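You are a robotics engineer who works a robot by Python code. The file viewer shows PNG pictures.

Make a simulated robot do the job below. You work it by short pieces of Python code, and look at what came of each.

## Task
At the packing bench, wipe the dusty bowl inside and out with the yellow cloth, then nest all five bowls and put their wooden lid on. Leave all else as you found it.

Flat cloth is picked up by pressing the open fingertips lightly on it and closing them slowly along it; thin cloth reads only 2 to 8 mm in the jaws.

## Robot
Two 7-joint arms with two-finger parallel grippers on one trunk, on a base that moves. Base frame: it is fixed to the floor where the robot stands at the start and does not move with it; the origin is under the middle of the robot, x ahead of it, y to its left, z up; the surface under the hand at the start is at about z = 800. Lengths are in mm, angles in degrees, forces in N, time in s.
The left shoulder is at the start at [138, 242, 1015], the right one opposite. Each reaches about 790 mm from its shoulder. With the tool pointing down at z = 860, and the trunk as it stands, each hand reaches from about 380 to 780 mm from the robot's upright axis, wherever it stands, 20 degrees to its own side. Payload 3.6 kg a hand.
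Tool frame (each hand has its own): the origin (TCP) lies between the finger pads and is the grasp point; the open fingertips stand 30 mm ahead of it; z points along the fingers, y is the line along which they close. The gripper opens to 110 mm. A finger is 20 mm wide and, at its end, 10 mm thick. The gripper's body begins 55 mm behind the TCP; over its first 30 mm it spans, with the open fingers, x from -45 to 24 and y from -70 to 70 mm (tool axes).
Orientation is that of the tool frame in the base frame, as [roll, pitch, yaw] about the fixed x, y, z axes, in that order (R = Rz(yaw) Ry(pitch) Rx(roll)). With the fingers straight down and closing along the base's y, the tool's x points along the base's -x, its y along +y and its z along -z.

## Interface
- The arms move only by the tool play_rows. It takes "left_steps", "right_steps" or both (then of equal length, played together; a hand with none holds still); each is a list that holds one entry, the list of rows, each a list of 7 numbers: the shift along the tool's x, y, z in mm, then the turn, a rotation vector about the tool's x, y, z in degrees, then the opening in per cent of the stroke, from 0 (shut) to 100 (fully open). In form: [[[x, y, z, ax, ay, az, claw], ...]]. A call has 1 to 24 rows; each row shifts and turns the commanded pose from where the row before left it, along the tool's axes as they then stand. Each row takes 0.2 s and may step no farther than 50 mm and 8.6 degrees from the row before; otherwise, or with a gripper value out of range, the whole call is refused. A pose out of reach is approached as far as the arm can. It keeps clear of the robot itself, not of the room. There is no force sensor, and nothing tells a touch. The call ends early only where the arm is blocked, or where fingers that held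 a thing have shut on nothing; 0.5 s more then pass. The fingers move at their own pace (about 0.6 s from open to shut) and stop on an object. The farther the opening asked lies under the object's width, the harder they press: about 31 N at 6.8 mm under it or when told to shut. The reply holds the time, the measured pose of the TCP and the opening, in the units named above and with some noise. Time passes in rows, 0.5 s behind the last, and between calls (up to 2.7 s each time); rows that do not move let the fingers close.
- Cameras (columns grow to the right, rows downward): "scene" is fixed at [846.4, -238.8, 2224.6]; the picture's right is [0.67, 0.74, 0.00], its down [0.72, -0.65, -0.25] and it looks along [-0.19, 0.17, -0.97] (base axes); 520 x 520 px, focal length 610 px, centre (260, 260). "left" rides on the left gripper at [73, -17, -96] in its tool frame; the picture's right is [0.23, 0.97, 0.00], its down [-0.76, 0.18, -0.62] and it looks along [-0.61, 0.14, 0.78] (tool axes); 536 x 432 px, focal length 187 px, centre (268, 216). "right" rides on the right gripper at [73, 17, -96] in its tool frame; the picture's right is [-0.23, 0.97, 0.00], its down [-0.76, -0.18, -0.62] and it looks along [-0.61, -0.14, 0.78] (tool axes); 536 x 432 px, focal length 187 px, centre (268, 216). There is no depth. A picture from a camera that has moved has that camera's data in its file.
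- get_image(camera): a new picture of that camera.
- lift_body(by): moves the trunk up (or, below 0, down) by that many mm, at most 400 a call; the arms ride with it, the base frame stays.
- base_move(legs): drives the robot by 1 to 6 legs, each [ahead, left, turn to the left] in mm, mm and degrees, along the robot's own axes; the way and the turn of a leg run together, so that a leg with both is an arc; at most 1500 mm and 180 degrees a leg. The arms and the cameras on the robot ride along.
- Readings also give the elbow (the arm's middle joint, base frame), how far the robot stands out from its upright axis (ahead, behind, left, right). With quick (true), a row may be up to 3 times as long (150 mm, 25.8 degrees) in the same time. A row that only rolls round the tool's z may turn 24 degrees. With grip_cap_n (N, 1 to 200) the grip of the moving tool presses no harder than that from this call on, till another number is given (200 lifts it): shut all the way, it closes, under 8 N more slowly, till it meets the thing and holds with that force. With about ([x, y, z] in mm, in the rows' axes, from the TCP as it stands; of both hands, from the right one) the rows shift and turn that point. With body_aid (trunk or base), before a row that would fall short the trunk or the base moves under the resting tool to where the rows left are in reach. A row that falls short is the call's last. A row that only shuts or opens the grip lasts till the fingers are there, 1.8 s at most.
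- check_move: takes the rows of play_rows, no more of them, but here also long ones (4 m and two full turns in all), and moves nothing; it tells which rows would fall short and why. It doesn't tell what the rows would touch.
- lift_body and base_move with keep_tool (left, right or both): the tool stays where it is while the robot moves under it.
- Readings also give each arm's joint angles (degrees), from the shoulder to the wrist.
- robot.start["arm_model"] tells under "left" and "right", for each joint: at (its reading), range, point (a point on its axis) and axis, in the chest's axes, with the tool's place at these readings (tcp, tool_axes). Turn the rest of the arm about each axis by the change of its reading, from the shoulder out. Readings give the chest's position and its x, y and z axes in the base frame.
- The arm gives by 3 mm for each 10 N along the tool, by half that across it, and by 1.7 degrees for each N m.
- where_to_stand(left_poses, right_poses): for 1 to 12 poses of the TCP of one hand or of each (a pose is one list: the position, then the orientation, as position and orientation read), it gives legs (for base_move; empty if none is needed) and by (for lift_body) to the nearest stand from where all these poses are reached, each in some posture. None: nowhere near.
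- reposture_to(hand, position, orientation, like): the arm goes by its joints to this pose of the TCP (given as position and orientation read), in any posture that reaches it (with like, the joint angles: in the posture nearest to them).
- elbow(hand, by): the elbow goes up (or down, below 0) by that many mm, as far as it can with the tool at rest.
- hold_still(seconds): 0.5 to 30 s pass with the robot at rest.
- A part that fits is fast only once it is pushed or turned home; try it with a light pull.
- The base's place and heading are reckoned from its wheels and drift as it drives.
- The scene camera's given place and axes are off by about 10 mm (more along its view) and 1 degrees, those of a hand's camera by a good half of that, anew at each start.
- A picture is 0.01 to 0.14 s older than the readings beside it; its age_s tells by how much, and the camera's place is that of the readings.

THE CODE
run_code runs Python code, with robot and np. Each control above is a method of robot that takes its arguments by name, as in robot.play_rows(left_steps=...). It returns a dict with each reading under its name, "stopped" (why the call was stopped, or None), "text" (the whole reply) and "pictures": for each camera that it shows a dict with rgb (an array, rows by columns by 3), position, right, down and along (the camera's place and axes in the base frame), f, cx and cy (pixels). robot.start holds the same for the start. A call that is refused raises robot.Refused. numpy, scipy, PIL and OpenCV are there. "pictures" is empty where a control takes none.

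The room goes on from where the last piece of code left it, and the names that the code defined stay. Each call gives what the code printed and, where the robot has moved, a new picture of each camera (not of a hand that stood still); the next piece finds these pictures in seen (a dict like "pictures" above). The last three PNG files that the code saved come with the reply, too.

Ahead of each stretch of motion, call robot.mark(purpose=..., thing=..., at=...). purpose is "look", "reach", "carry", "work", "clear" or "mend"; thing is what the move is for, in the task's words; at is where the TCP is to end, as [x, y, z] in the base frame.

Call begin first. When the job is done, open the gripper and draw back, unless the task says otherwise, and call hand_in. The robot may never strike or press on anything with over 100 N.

Request:
begin()

```text
The code runs in /workdir/runs/start0.
t: 0.0
left_position: [472.1, 126.2, 1028.1]
left_orientation: [-180.0, 0.0, -179.8]
left_opening: 110.0
left_joint angles: [145.3, 33.9, -95.5, 106.5, 162.2, -117.7, 112.5]
left_elbow: [361.7, 392.8, 1170.6]
right_position: [430.3, -242.2, 981.8]
right_orientation: [180.0, -0.1, -179.9]
right_opening: 110.0
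right_joint angles: [129.0, 58.6, -79.6, 124.9, -115.0, 134.0, -159.0]
right_elbow: [311.6, -489.7, 1080.6]
trunk travel left (down, up): [-135.0, 628.0]
robot x, y, heading: [0.7, 1.6, -0.1]
stands out: [528.0, 270.0, 453.0, 559.0]
chest position: [119.4, 0.5, 1021.3]
chest axes: [[0.9431, 0.0, -0.3324], [0.0, 1.0, 0.0001], [0.3324, -0.0001, 0.9431]]
at 0 s; pictures: scene, right, left
```

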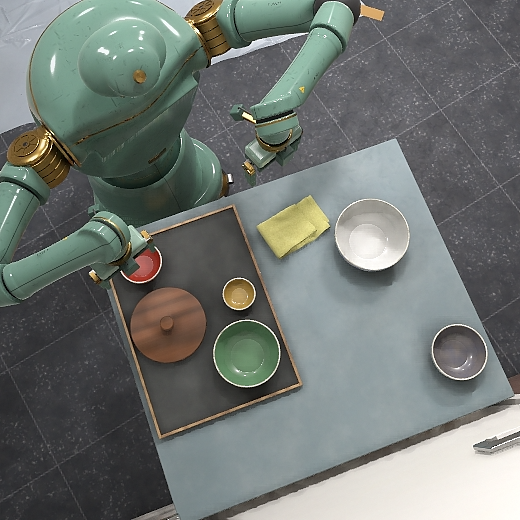

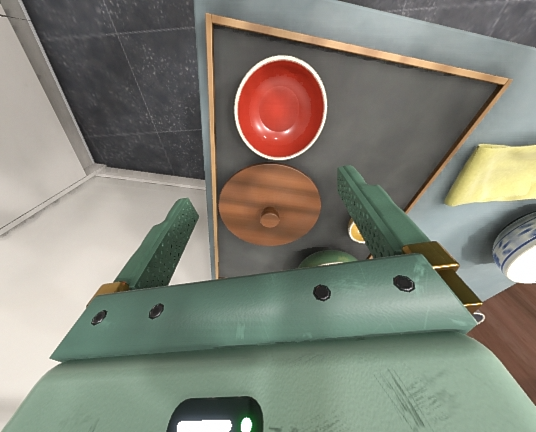

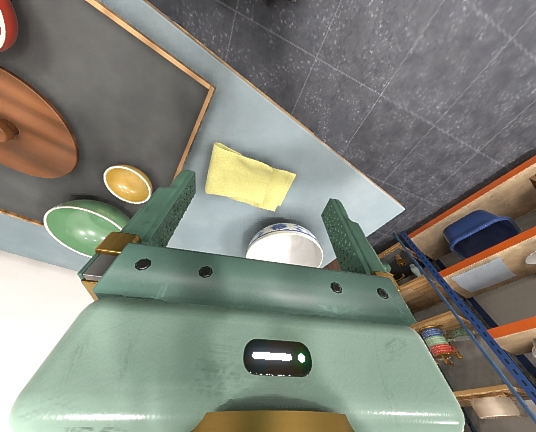

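```python
from PIL import Image
import json
s=robot.start
print(s.keys())
print(s['text'] if 'text' in s else '')
print(s['arm_model'])
P=s['pictures']
for k,p in P.items():
    print(k,{a:(b if a!='rgb' else b.shape) for a,b in p.items()})
def save(p,name,box=None,sc=3):
    im=Image.fromarray(np.asarray(p['rgb']).astype('uint8'))
    if box: im=im.crop(box)
    im=im.resize((im.width*sc,im.height*sc),Image.LANCZOS); im.save(name)
save(P['scene'],'s0.png',(90,130,520,500),3)
save(P['left'],'l0.png',(0,0,420,300),3)
save(P['right'],'r0.png',(150,0,536,300),3)
```

```text
dict_keys(['stopped', 'text', 't', 'left_position', 'left_orientation', 'left_opening', 'left_joint angles', 'left_elbow', 'right_position', 'right_orientation', 'right_opening', 'right_joint angles', 'right_elbow', 'trunk travel left (down, up)', 'robot x, y, heading', 'stands out', 'chest position', 'chest axes', 'pictures', 'arm_model'])
t: 0.0
left_position: [472.1, 126.2, 1028.1]
left_orientation: [-180.0, 0.0, -179.8]
left_opening: 110.0
left_joint angles: [145.3, 33.9, -95.5, 106.5, 162.2, -117.7, 112.5]
left_elbow: [361.7, 392.8, 1170.6]
right_position: [430.3, -242.2, 981.8]
right_orientation: [180.0, -0.1, -179.9]
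right_opening: 110.0
right_joint angles: [129.0, 58.6, -79.6, 124.9, -115.0, 134.0, -159.0]
right_elbow: [311.6, -489.7, 1080.6]
trunk travel left (down, up): [-135.0, 628.0]
robot x, y, heading: [0.7, 1.6, -0.1]
stands out: [528.0, 270.0, 453.0, 559.0]
chest position: [119.4, 0.5, 1021.3]
chest axes: [[0.9431, 0.0, -0.3324], [0.0, 1.0, 0.0001], [0.3324, -0.0001, 0.9431]]
{'left': {'at': [145.26, 33.89, -95.53, 106.51, 162.21, -117.67, 112.45], 'range': [[-66.0, 170.0], [-23.0, 147.0], [-147.0, 147.0], [2.0, 144.0], [-164.0, 164.0], [-164.0, 164.0], [-172.0, 172.0]], 'point': [[19.2, 173.7, 0.1], [19.2, 241.8, 0.1], [63.5, 294.0, 64.0], [178.2, 391.7, 224.7], [217.2, 312.8, 264.7], [265.1, 126.6, 302.1], [283.4, 126.6, 250.3]], 'axis': [[0.0, -1.0, 0.0001], [-0.8221, 0.0001, 0.5693], [-0.4726, -0.5576, -0.6824], [0.7877, 0.0799, -0.6108], [-0.2445, 0.9506, -0.191], [-0.9214, 0.3303, 0.2048], [-0.333, 0.0006, 0.9429]], 'slides': [False, False, False, False, False, False, False], 'tcp': [328.4, 126.5, 123.0], 'tool_axes': [[-0.9429, -0.001, -0.333], [-0.0007, 1.0, -0.0009], [0.333, -0.0006, -0.9429]]}, 'right': {'at': [128.98, 58.6, -79.56, 124.89, -115.01, 134.04, -159.01], 'range': [[-66.0, 170.0], [-23.0, 147.0], [-147.0, 147.0], [2.0, 144.0], [-164.0, 164.0], [-164.0, 164.0], [-172.0, 172.0]], 'point': [[19.2, -173.6, 0.1], [19.2, -241.6, 0.1], [57.1, -321.5, 30.8], [161.2, -493.0, 122.0], [199.2, -421.2, 174.3], [240.3, -243.2, 245.1], [258.6, -243.3, 193.2]], 'axis': [[0.0, -1.0, 0.0001], [0.6296, -0.0001, -0.7769], [0.4047, -0.8536, 0.3281], [-0.7394, -0.0943, 0.6667], [0.2099, 0.9085, 0.3614], [-0.1263, 0.8084, -0.5749], [0.3324, -0.0001, -0.9431]], 'slides': [False, False, False, False, False, False, False], 'tcp': [303.4, -243.3, 65.9], 'tool_axes': [[-0.9431, -0.0001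, -0.3324], [-0.0001, 1.0, -0.0001], [0.3324, -0.0001, -0.9431]]}}
scene {'position': array([ 846.4, -238.8, 2224.6]), 'right': array([0.6727, 0.7399, 0.    ]), 'down': array([ 0.7164, -0.6513, -0.2503]), 'along': array([-0.1852,  0.1684, -0.9682]), 'f': 610.3, 'cx': 260.0, 'cy': 260.0, 'age_s': 0.054, 'rgb': (520, 520, 3)}
right {'position': array([ 357.4, -226.5, 1078.4]), 'right': array([2.264e-01, 9.741e-01, 2.000e-04]), 'down': array([ 0.7618, -0.1772,  0.6232]), 'along': array([ 0.607 , -0.1409, -0.7821]), 'f': 186.7, 'cx': 268.0, 'cy': 216.0, 'age_s': 0.046, 'rgb': (432, 536, 3)}
left {'position': array([ 398.8,  109.6, 1124.8]), 'right': array([-0.2281,  0.9736, -0.0015]), 'down': array([0.7613, 0.1794, 0.623 ]), 'along': array([ 0.6069,  0.141 , -0.7822]), 'f': 186.7, 'cx': 268.0, 'cy': 216.0, 'age_s': 0.019, 'rgb': (432, 536, 3)}
at 0 s; pictures: s0.png, l0.png, r0.png
```

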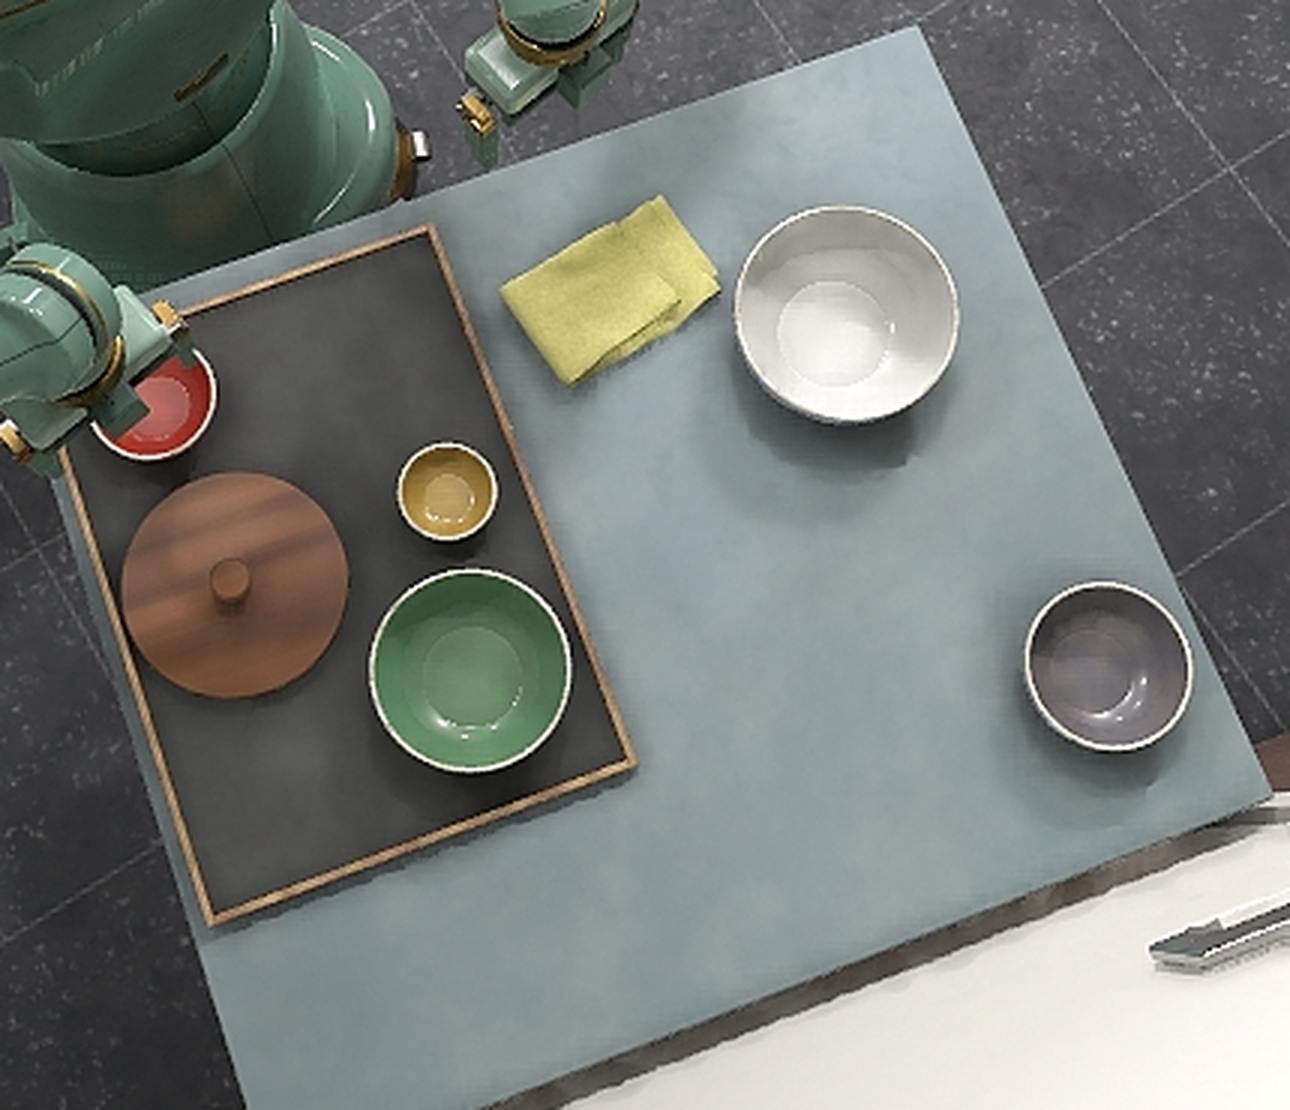

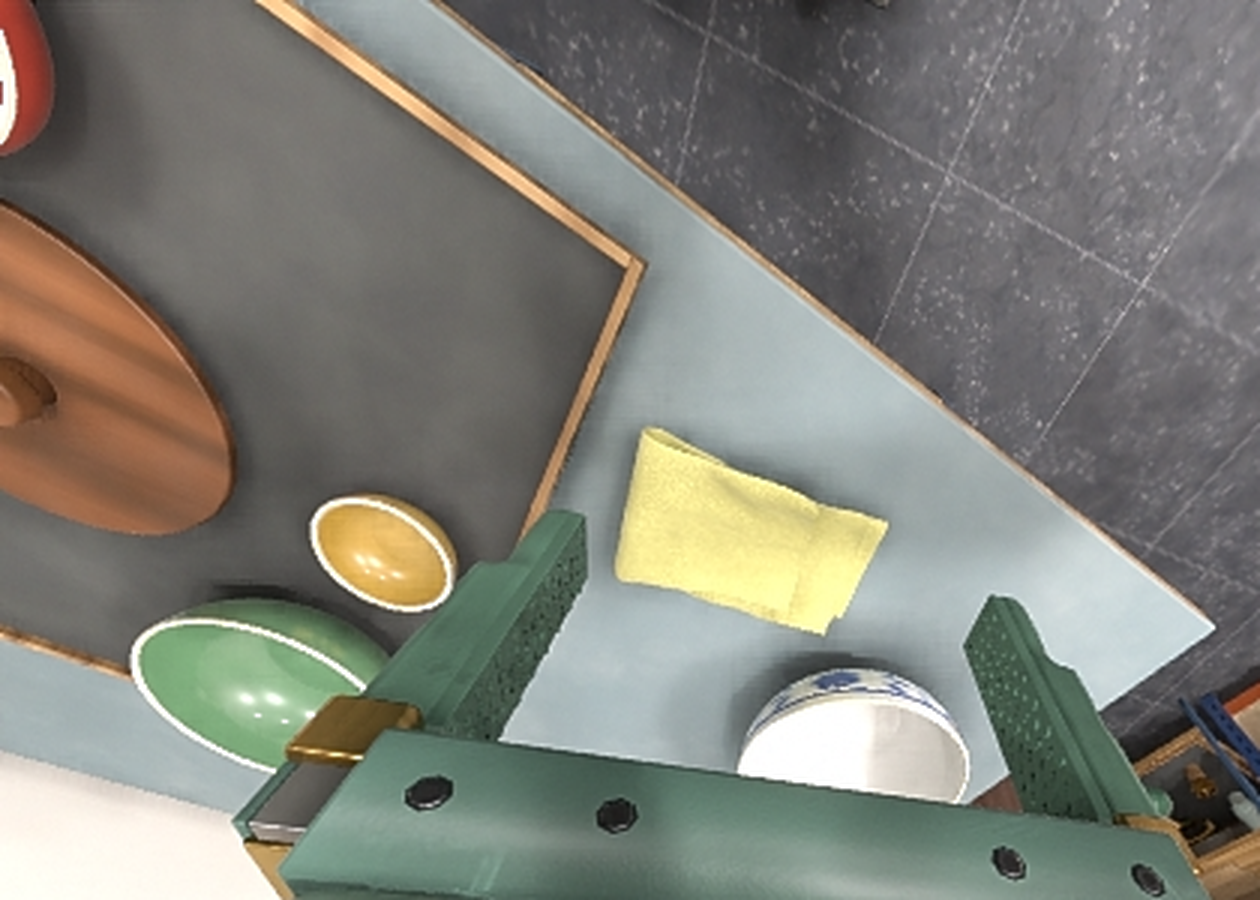

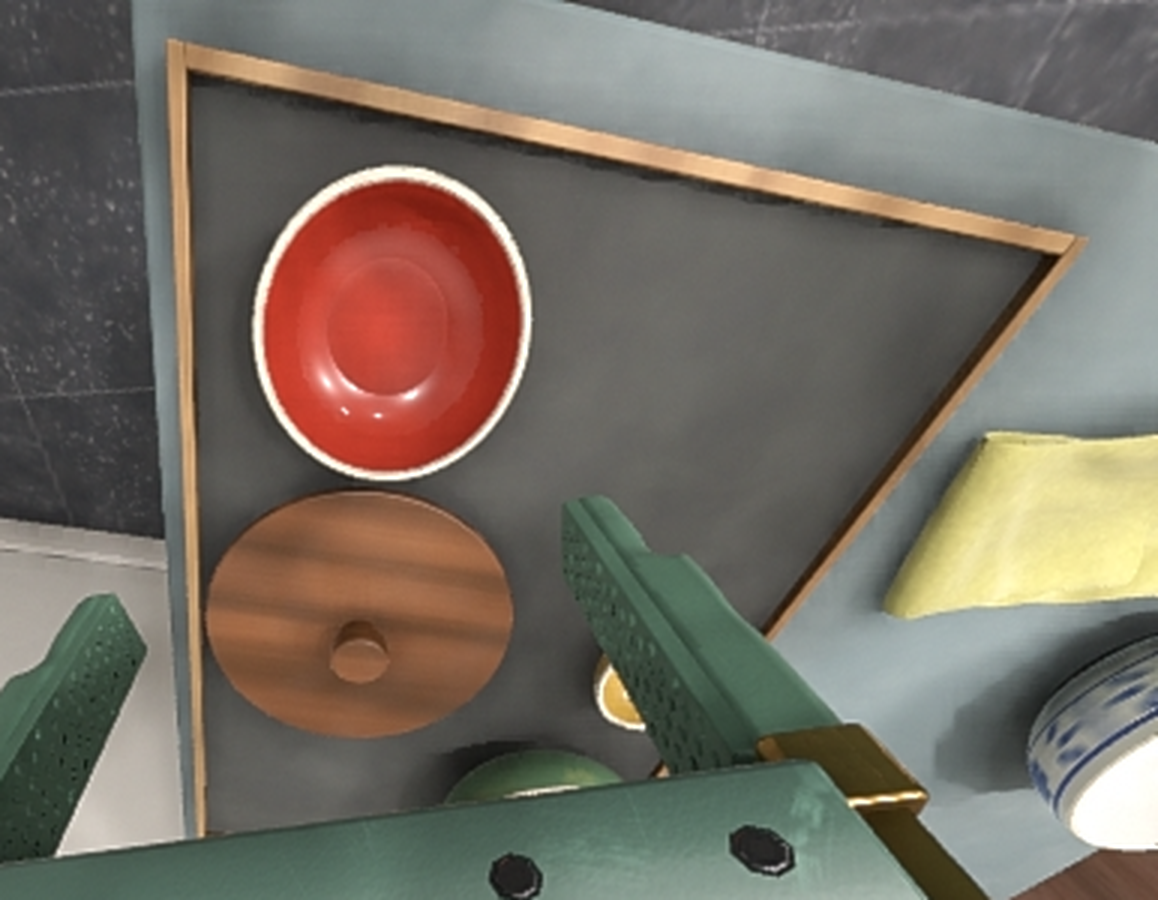

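```python
def ray(p,u,v):
    d=np.array(p['along'])+np.array(p['right'])*(u-p['cx'])/p['f']+np.array(p['down'])*(v-p['cy'])/p['f']
    return np.array(p['position']),d/np.linalg.norm(d)
def hit(p,u,v,z):
    o,d=ray(p,u,v); return o+d*(z-o[2])/d[2]
def proj(p,X):
    X=np.asarray(X,float)-np.array(p['position'])
    z=X@np.array(p['along'])
    return np.stack([p['cx']+p['f']*(X@np.array(p['right']))/z,p['cy']+p['f']*(X@np.array(p['down']))/z],-1)
def tri(obs):
    A=np.zeros((3,3));b=np.zeros(3)
    for p,u,v in obs:
        o,d=ray(p,u,v);M=np.eye(3)-np.outer(d,d);A+=M;b+=M@o
    X=np.linalg.solve(A,b)
    return X,[np.round(proj(p,X)-[u,v],1) for p,u,v in obs]
np.set_printoptions(precision=1,suppress=True)
S=P['scene'];L=P['left'];R=P['right']
def sc(u,v): return (90+u/3,130+v/3)
for n,(u,v),z in [('white',(846,314),880),('dusty',(1108,666),860),('green',(470,670),870),('yellow',(447,491),840),('red',(153,398),850),('lid',(235,585),815),('cloth',(610,290),805),('tc1',(918,26),800),('tc2',(1272,793),800),('t3',(247,1108),800),('t4',(140,295),800),('tray1',(432,226),815),('tray2',(636,767),815),('tray3',(211,924),815)]:
    print(n,hit(S,*sc(u,v),z))
print('tray corner',tri([(S,*sc(432,226)),(L,645/3,262/3),(R,150+1085/3,238/3)]))
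print('tray corner LR',tri([(L,645/3,262/3),(R,150+1085/3,238/3)]))
print('table corner',tri([(S,*sc(918,26)),(L,1214/3,627/3)]))
print('cloth corner',tri([(S,*sc(501,291)),(L,646/3,431/3),(R,150+987/3,434/3)]))
print('cloth corner',tri([(S,*sc(570,384)),(L,617/3,578/3),(R,150+888/3,612/3)]))
ims=[robot.get_image(camera='scene') for i in range(8)]
print(ims[0].keys())
```

```text
white [718.  226.2 880. ]
dusty [1039.7  184.3  860. ]
green [ 724.8 -168.   870. ]
yellow [608.4 -87.9 840. ]
red [ 402.2 -208.6  850. ]
lid [ 548.9 -255.9  815. ]
cloth [567.4 124.7 805. ]
tc1 [570.7 479.  800. ]
tc2 [1197.9  224.8  800. ]
t3 [ 845.2 -497.   800. ]
t4 [ 312.  -160.2  800. ]
tray1 [432.   52.2 815. ]
tray2 [ 858.3 -121.   815. ]
tray3 [ 729.8 -431.6  815. ]
tray corner (array([433.4,  46.7, 814.4]), [array([-1.3,  1.9]), array([ 2.7, -1.9]), array([3.3, 1.5])])
tray corner LR (array([434. ,  43.4, 813.3]), [array([ 0.4, -2.2]), array([-1.2,  2.8])])
table corner (array([572.1, 481.4, 780. ]), [array([-0.7,  3.2]), array([ 4.4, -0.1])])
cloth corner (array([511.5,  50.9, 809.2]), [array([-1.5,  2.3]), array([ 2.6, -1.5]), array([4. , 1.2])])
cloth corner (array([608.1,  37.9, 814.7]), [array([-1.4,  2.8]), array([ 1.5, -0.9]), array([4.7, 0.2])])
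dict_keys(['stopped', 'text', 'taken', 'pictures'])
at 0 s; pictures: none, as the robot has not moved
```

```python
def avg(cam,n=8):
    ims=[robot.get_image(camera=cam)['pictures'][cam] for i in range(n)]
    p=dict(ims[-1]); p['rgb']=np.mean([np.asarray(i['rgb'],float) for i in ims],0)
    for k in ['position','right','down','along']:
        p[k]=np.mean([i[k] for i in ims],0)
    return p
S=avg('scene');L=avg('left');R=avg('right')
S0,L0,R0=S,L,R
save(S,'a.png',(410,305,510,405),10)
save(S,'b.png',(245,180,425,290),7)
save(S,'c.png',(110,235,300,405),6)
print(robot.get_image(camera='scene')['text'])
```

```text
taken
at 0 s; pictures: a.png, b.png, c.png
```

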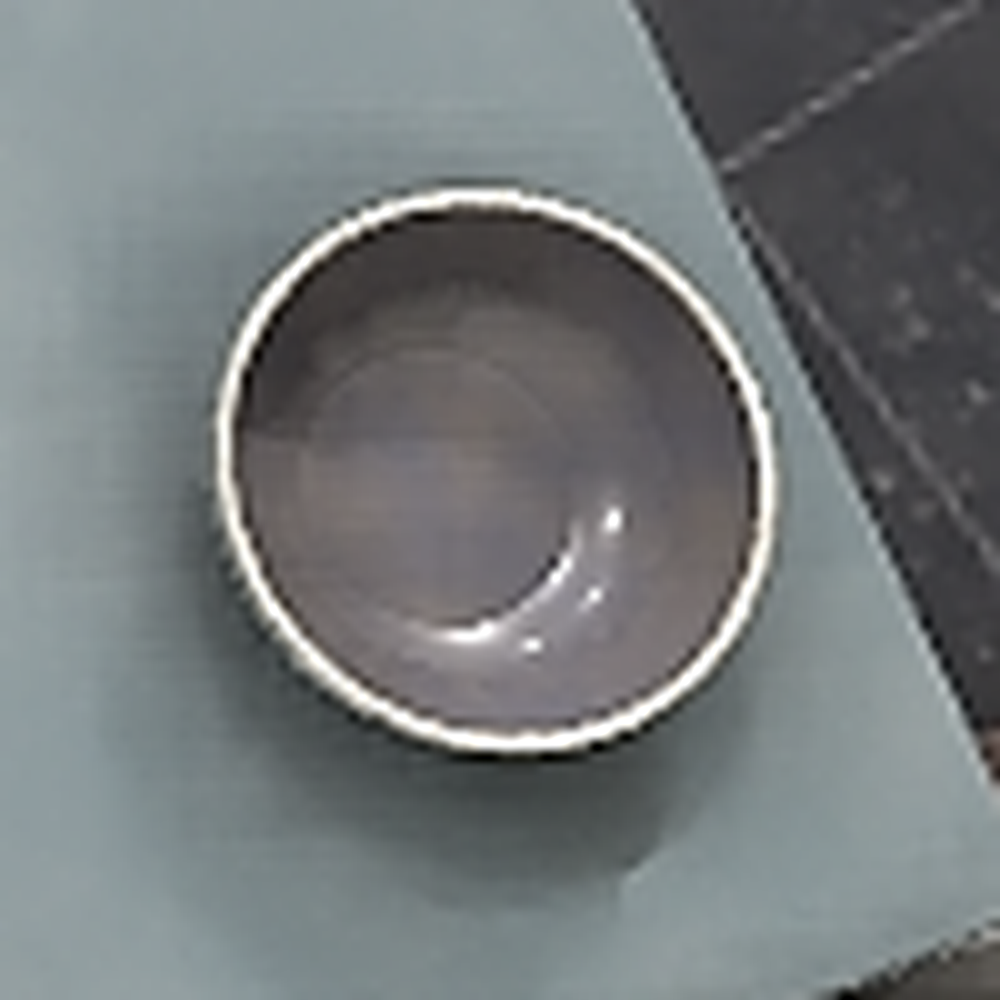

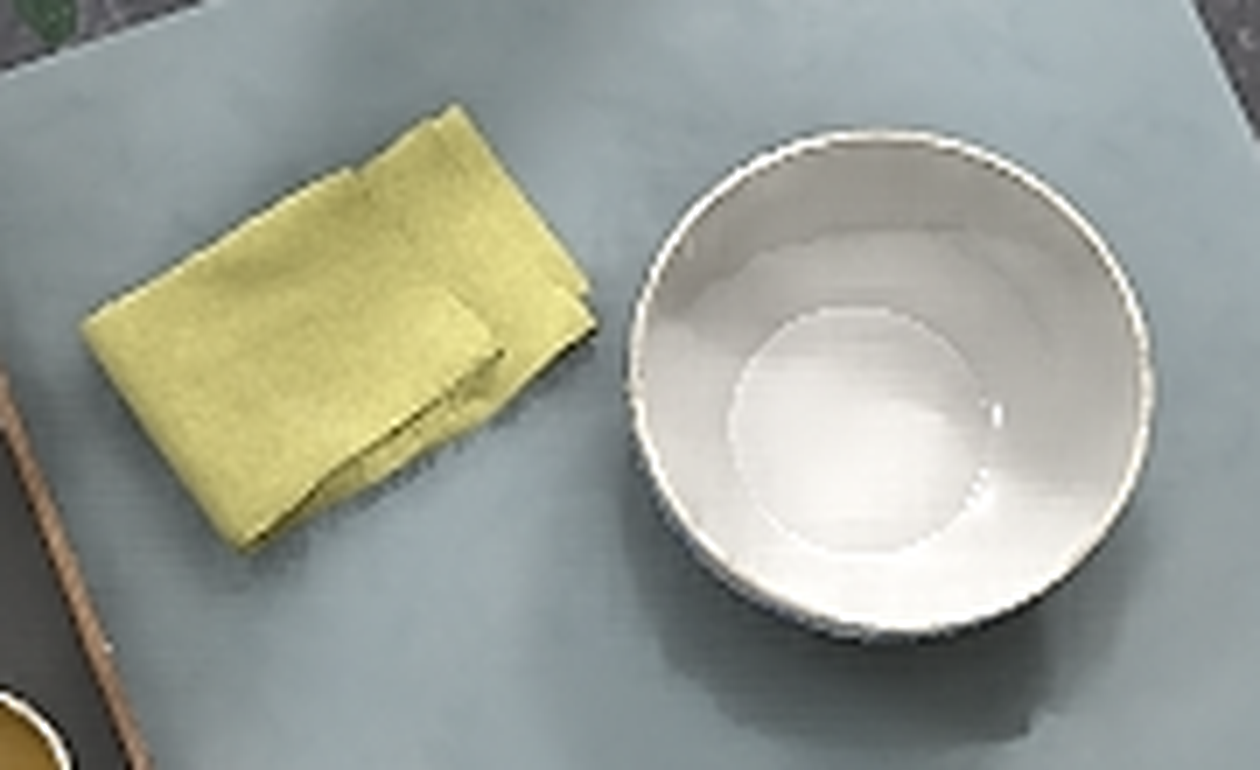

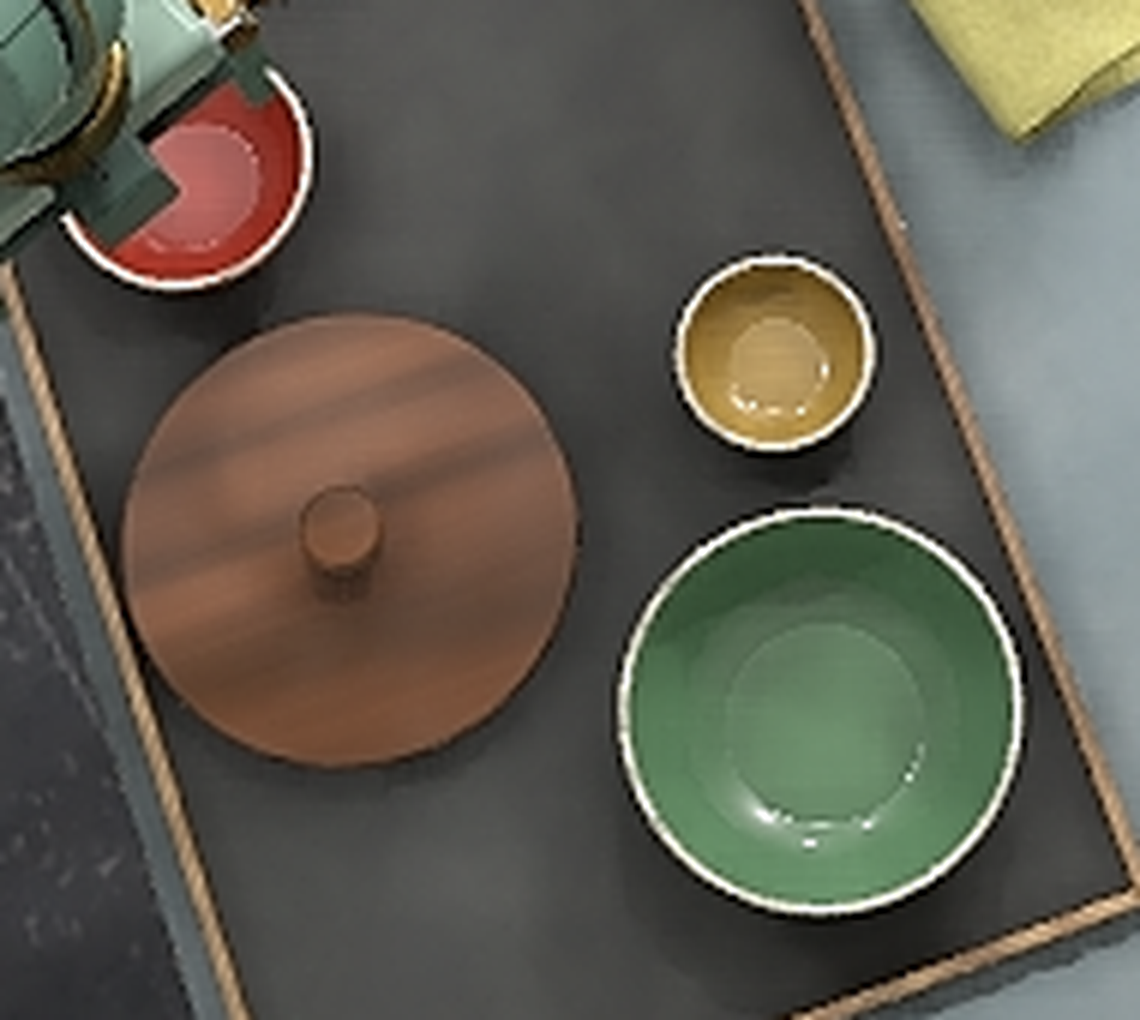

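```python
import cv2
from scipy.ndimage import map_coordinates, gaussian_filter1d
from scipy.optimize import least_squares
from scipy.spatial.transform import Rotation as Rot
from PIL import ImageDraw
def circ(c,r,n=90,a0=0,a1=360,Rm=None):
    a=np.radians(np.linspace(a0,a1,n,endpoint=False))
    q=np.stack([r*np.cos(a),r*np.sin(a),0*a],1)
    if Rm is not None: q=q@Rm.T
    return np.asarray(c,float)+q
def ridge(p,uv,w=4,mode='ridge',thr=25):
    rgb=np.asarray(p['rgb'],float); g=rgb.min(2)
    t=np.roll(uv,-1,0)-np.roll(uv,1,0); t/=np.linalg.norm(t,axis=1)[:,None]
    n=np.stack([t[:,1],-t[:,0]],1)
    s=np.arange(-w,w+.01,.1); out=[]
    for q,m in zip(uv,n):
        pts=q+s[:,None]*m
        if pts.min()<1 or pts[:,0].max()>g.shape[1]-2 or pts[:,1].max()>g.shape[0]-2: continue
        if mode=='ridge':
            v=map_coordinates(g,[pts[:,1]-.5,pts[:,0]-.5],order=3,prefilter=False)
            v=gaussian_filter1d(v,5); i=v.argmax()
            if i<5 or i>len(s)-6: continue
            if v[i]-max(v[:i].min(),v[i:].min())<thr: continue
            # half max centre
            l=(v[i]+v[:i].min())/2; r_=(v[i]+v[i:].min())/2
            a=i
            while a>0 and v[a]>l:a-=1
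            b=i
            while b<len(s)-1 and v[b]>r_:b+=1
            out.append((pts[a]+pts[b])/2)
        else:
            v=np.stack([map_coordinates(rgb[...,c],[pts[:,1]-.5,pts[:,0]-.5],order=1) for c in range(3)],1)
            d=np.linalg.norm(gaussian_filter1d(v,6,axis=0,order=1),axis=1)*10; i=d.argmax()
            if d[i]<thr or i<3 or i>len(s)-4: continue
            out.append(pts[i])
    return np.array(out).reshape(-1,2)
def overlay(p,name,curves=(),pts=(),box=None,sc=3):
    im=Image.fromarray(np.asarray(p['rgb']).clip(0,255).astype('uint8'))
    if box is None: box=(0,0,im.width,im.height)
    im=im.crop(box); im=im.resize((im.width*sc,im.height*sc),Image.LANCZOS); d=ImageDraw.Draw(im)
    for X in curves:
        uv=(proj(p,X)-box[:2])*sc
        for q in np.atleast_2d(uv): d.ellipse([q[0]-1,q[1]-1,q[0]+1,q[1]+1],fill=(255,0,255))
    for uv in pts:
        for q in (np.atleast_2d(uv)-box[:2])*sc: d.ellipse([q[0]-1,q[1]-1,q[0]+1,q[1]+1],fill=(0,255,255))
    im.save(name)
def fitc(p,c,r,w=3,mode='ridge',thr=25,it=2,mask=None):
    c=np.array(c,float)
    for k in range(it):
        uv=ridge(p,proj(p,circ(c,r)),w,mode,thr)
        if mask: uv=np.array([q for q in uv if mask(*q)])
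        X=np.array([hit(p,u,v,c[2]) for u,v in uv])
        f=least_squares(lambda x:np.hypot(X[:,0]-x[0],X[:,1]-x[1])-x[2],[c[0],c[1],r],loss='cauchy',f_scale=0.7)
        c[:2]=f.x[:2]; r=f.x[2]
    good=np.abs(f.fun)<2.0
    return c,r,uv[good],np.std(f.fun[good])
B={}
for n,c,r in [('white',(718,226,880),85),('dusty',(1039.7,184.3,860),61),('green',(724.8,-168,870),72),('yellow',(608.4,-87.9,840),37),('red',(402,-208.6,850),48)]:
    B[n]=fitc(S,c,r,thr=15); print(n,B[n][0],B[n][1],len(B[n][2]),B[n][3])
B['lid']=fitc(S,(549,-256,818),88,mode='edge',thr=8);print(B['lid'][:2],B['lid'][3])
overlay(S,'a.png',[circ(b[0],b[1]) for b in B.values()],[b[2] for b in B.values()],(90,130,520,500))
overlay(L,'b.png',[circ(b[0],b[1]) for b in B.values()],[],(0,0,420,300))
overlay(R,'c.png',[circ(b[0],b[1]) for b in B.values()],[],(150,0,536,300))
```

```text
white [716.4 228.9 880. ] 83.92963785160403 48 0.23571668068835105
dusty [1039.6  185.1  860. ] 60.44496859971546 90 0.17504779381751148
green [ 724.6 -167.3  870. ] 72.5215174845737 90 0.13101842148986154
yellow [608.6 -87.8 840. ] 36.45571932261173 90 0.15517984227765833
red [ 399.9 -208.8  850. ] 48.56020543863452 55 0.1934769870526724
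(array([ 548.2, -255.1,  818. ]), np.float64(87.43571850750561)) 0.3869740073230949
at 0 s; pictures: a.png, b.png, c.png
```

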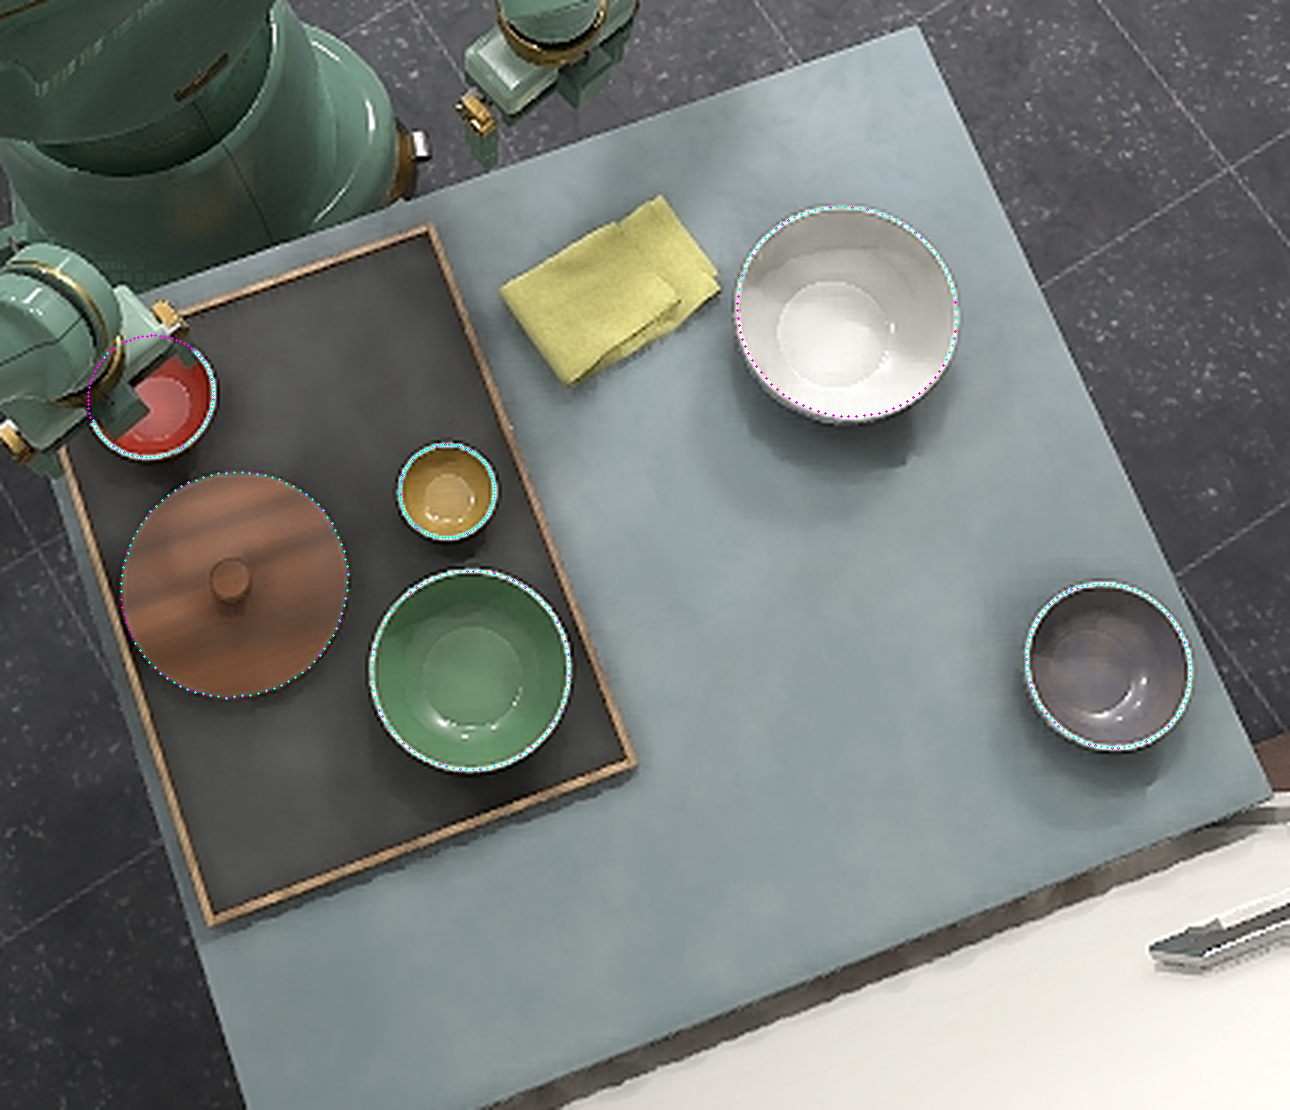

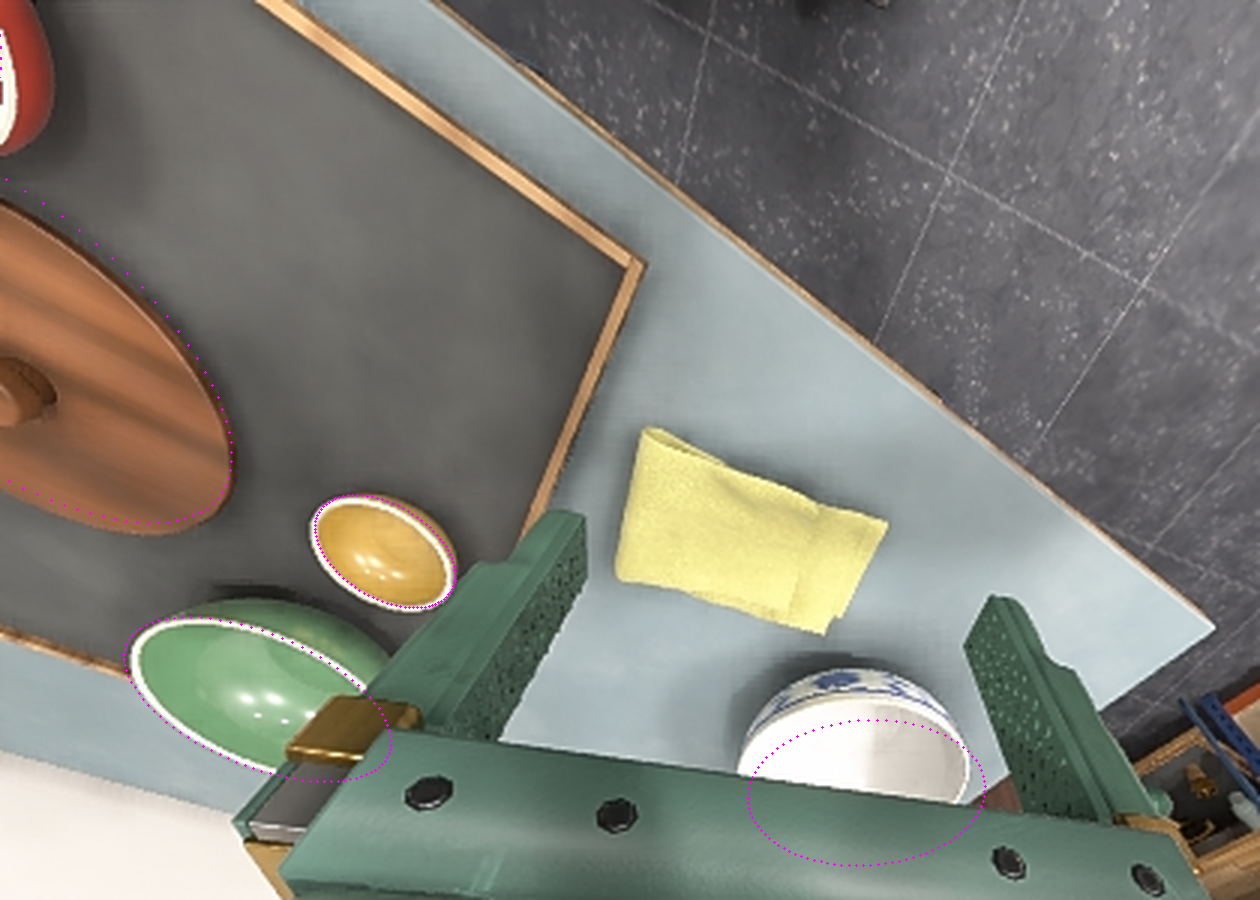

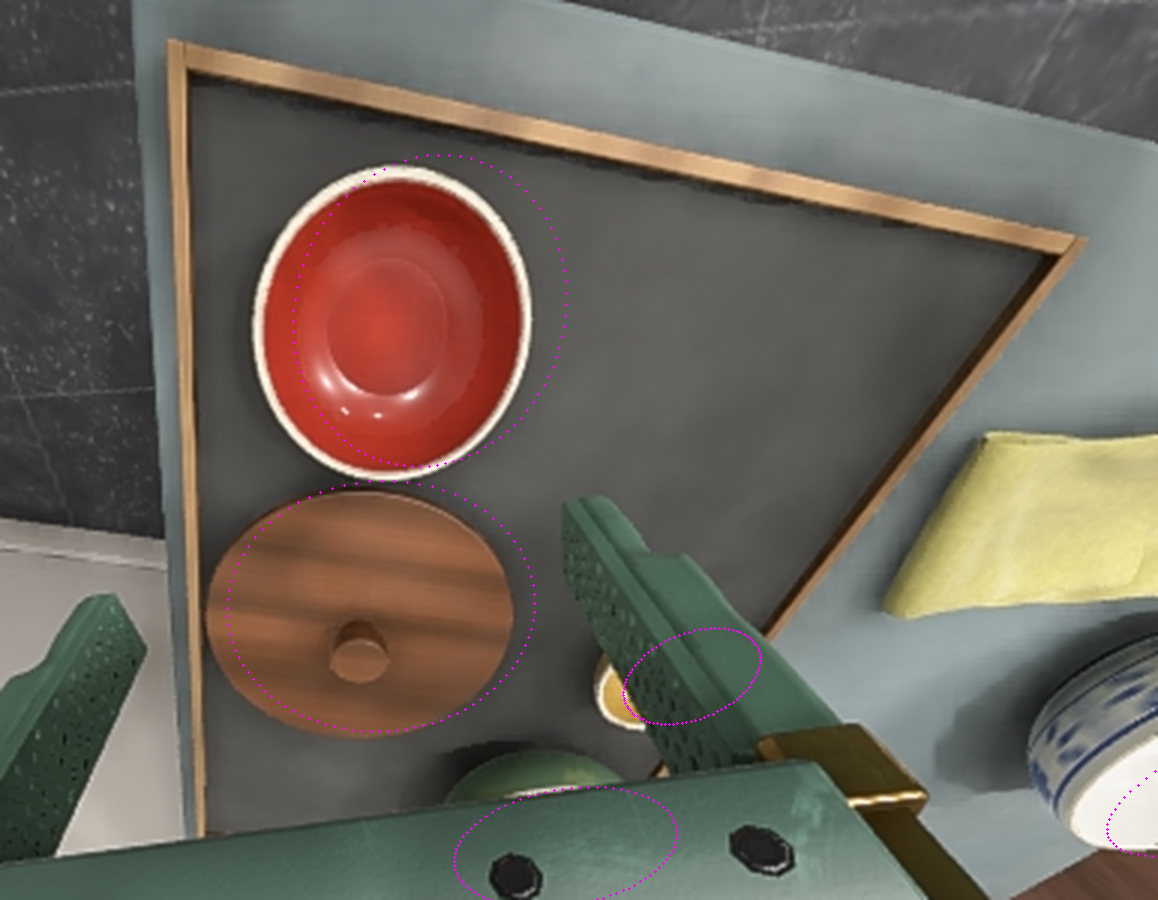

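```python
def RM(o): return Rot.from_euler('xyz',o,degrees=True).as_matrix()
st=dict(robot.start)
def pose(h,s=None):
    s=s or st
    return np.array(s[h+'_position'],float),RM(s[h+'_orientation'])
def fing(h,s=None):
    s=s or st
    p,Rm=pose(h,s); o=s[h+'_opening']/2
    q=[[x,sy*(o+t),z] for x in(-10,10) for sy in(-1,1) for t in(0,10) for z in (30,)]+[[x,sy*o,z] for x in(-10,10) for sy in(-1,1) for z in range(-55,30,5)]
    return np.array(q)@Rm.T+p
overlay(L,'a.png',[fing('left')],[],(110,150,400,290),5)
overlay(R,'b.png',[fing('right')],[],(100,150,440,300),4)
overlay(S,'c.png',[fing('right'),fing('left')],[],(80,90,320,300),5)
```

```text
at 0 s; pictures: a.png, b.png, c.png
```

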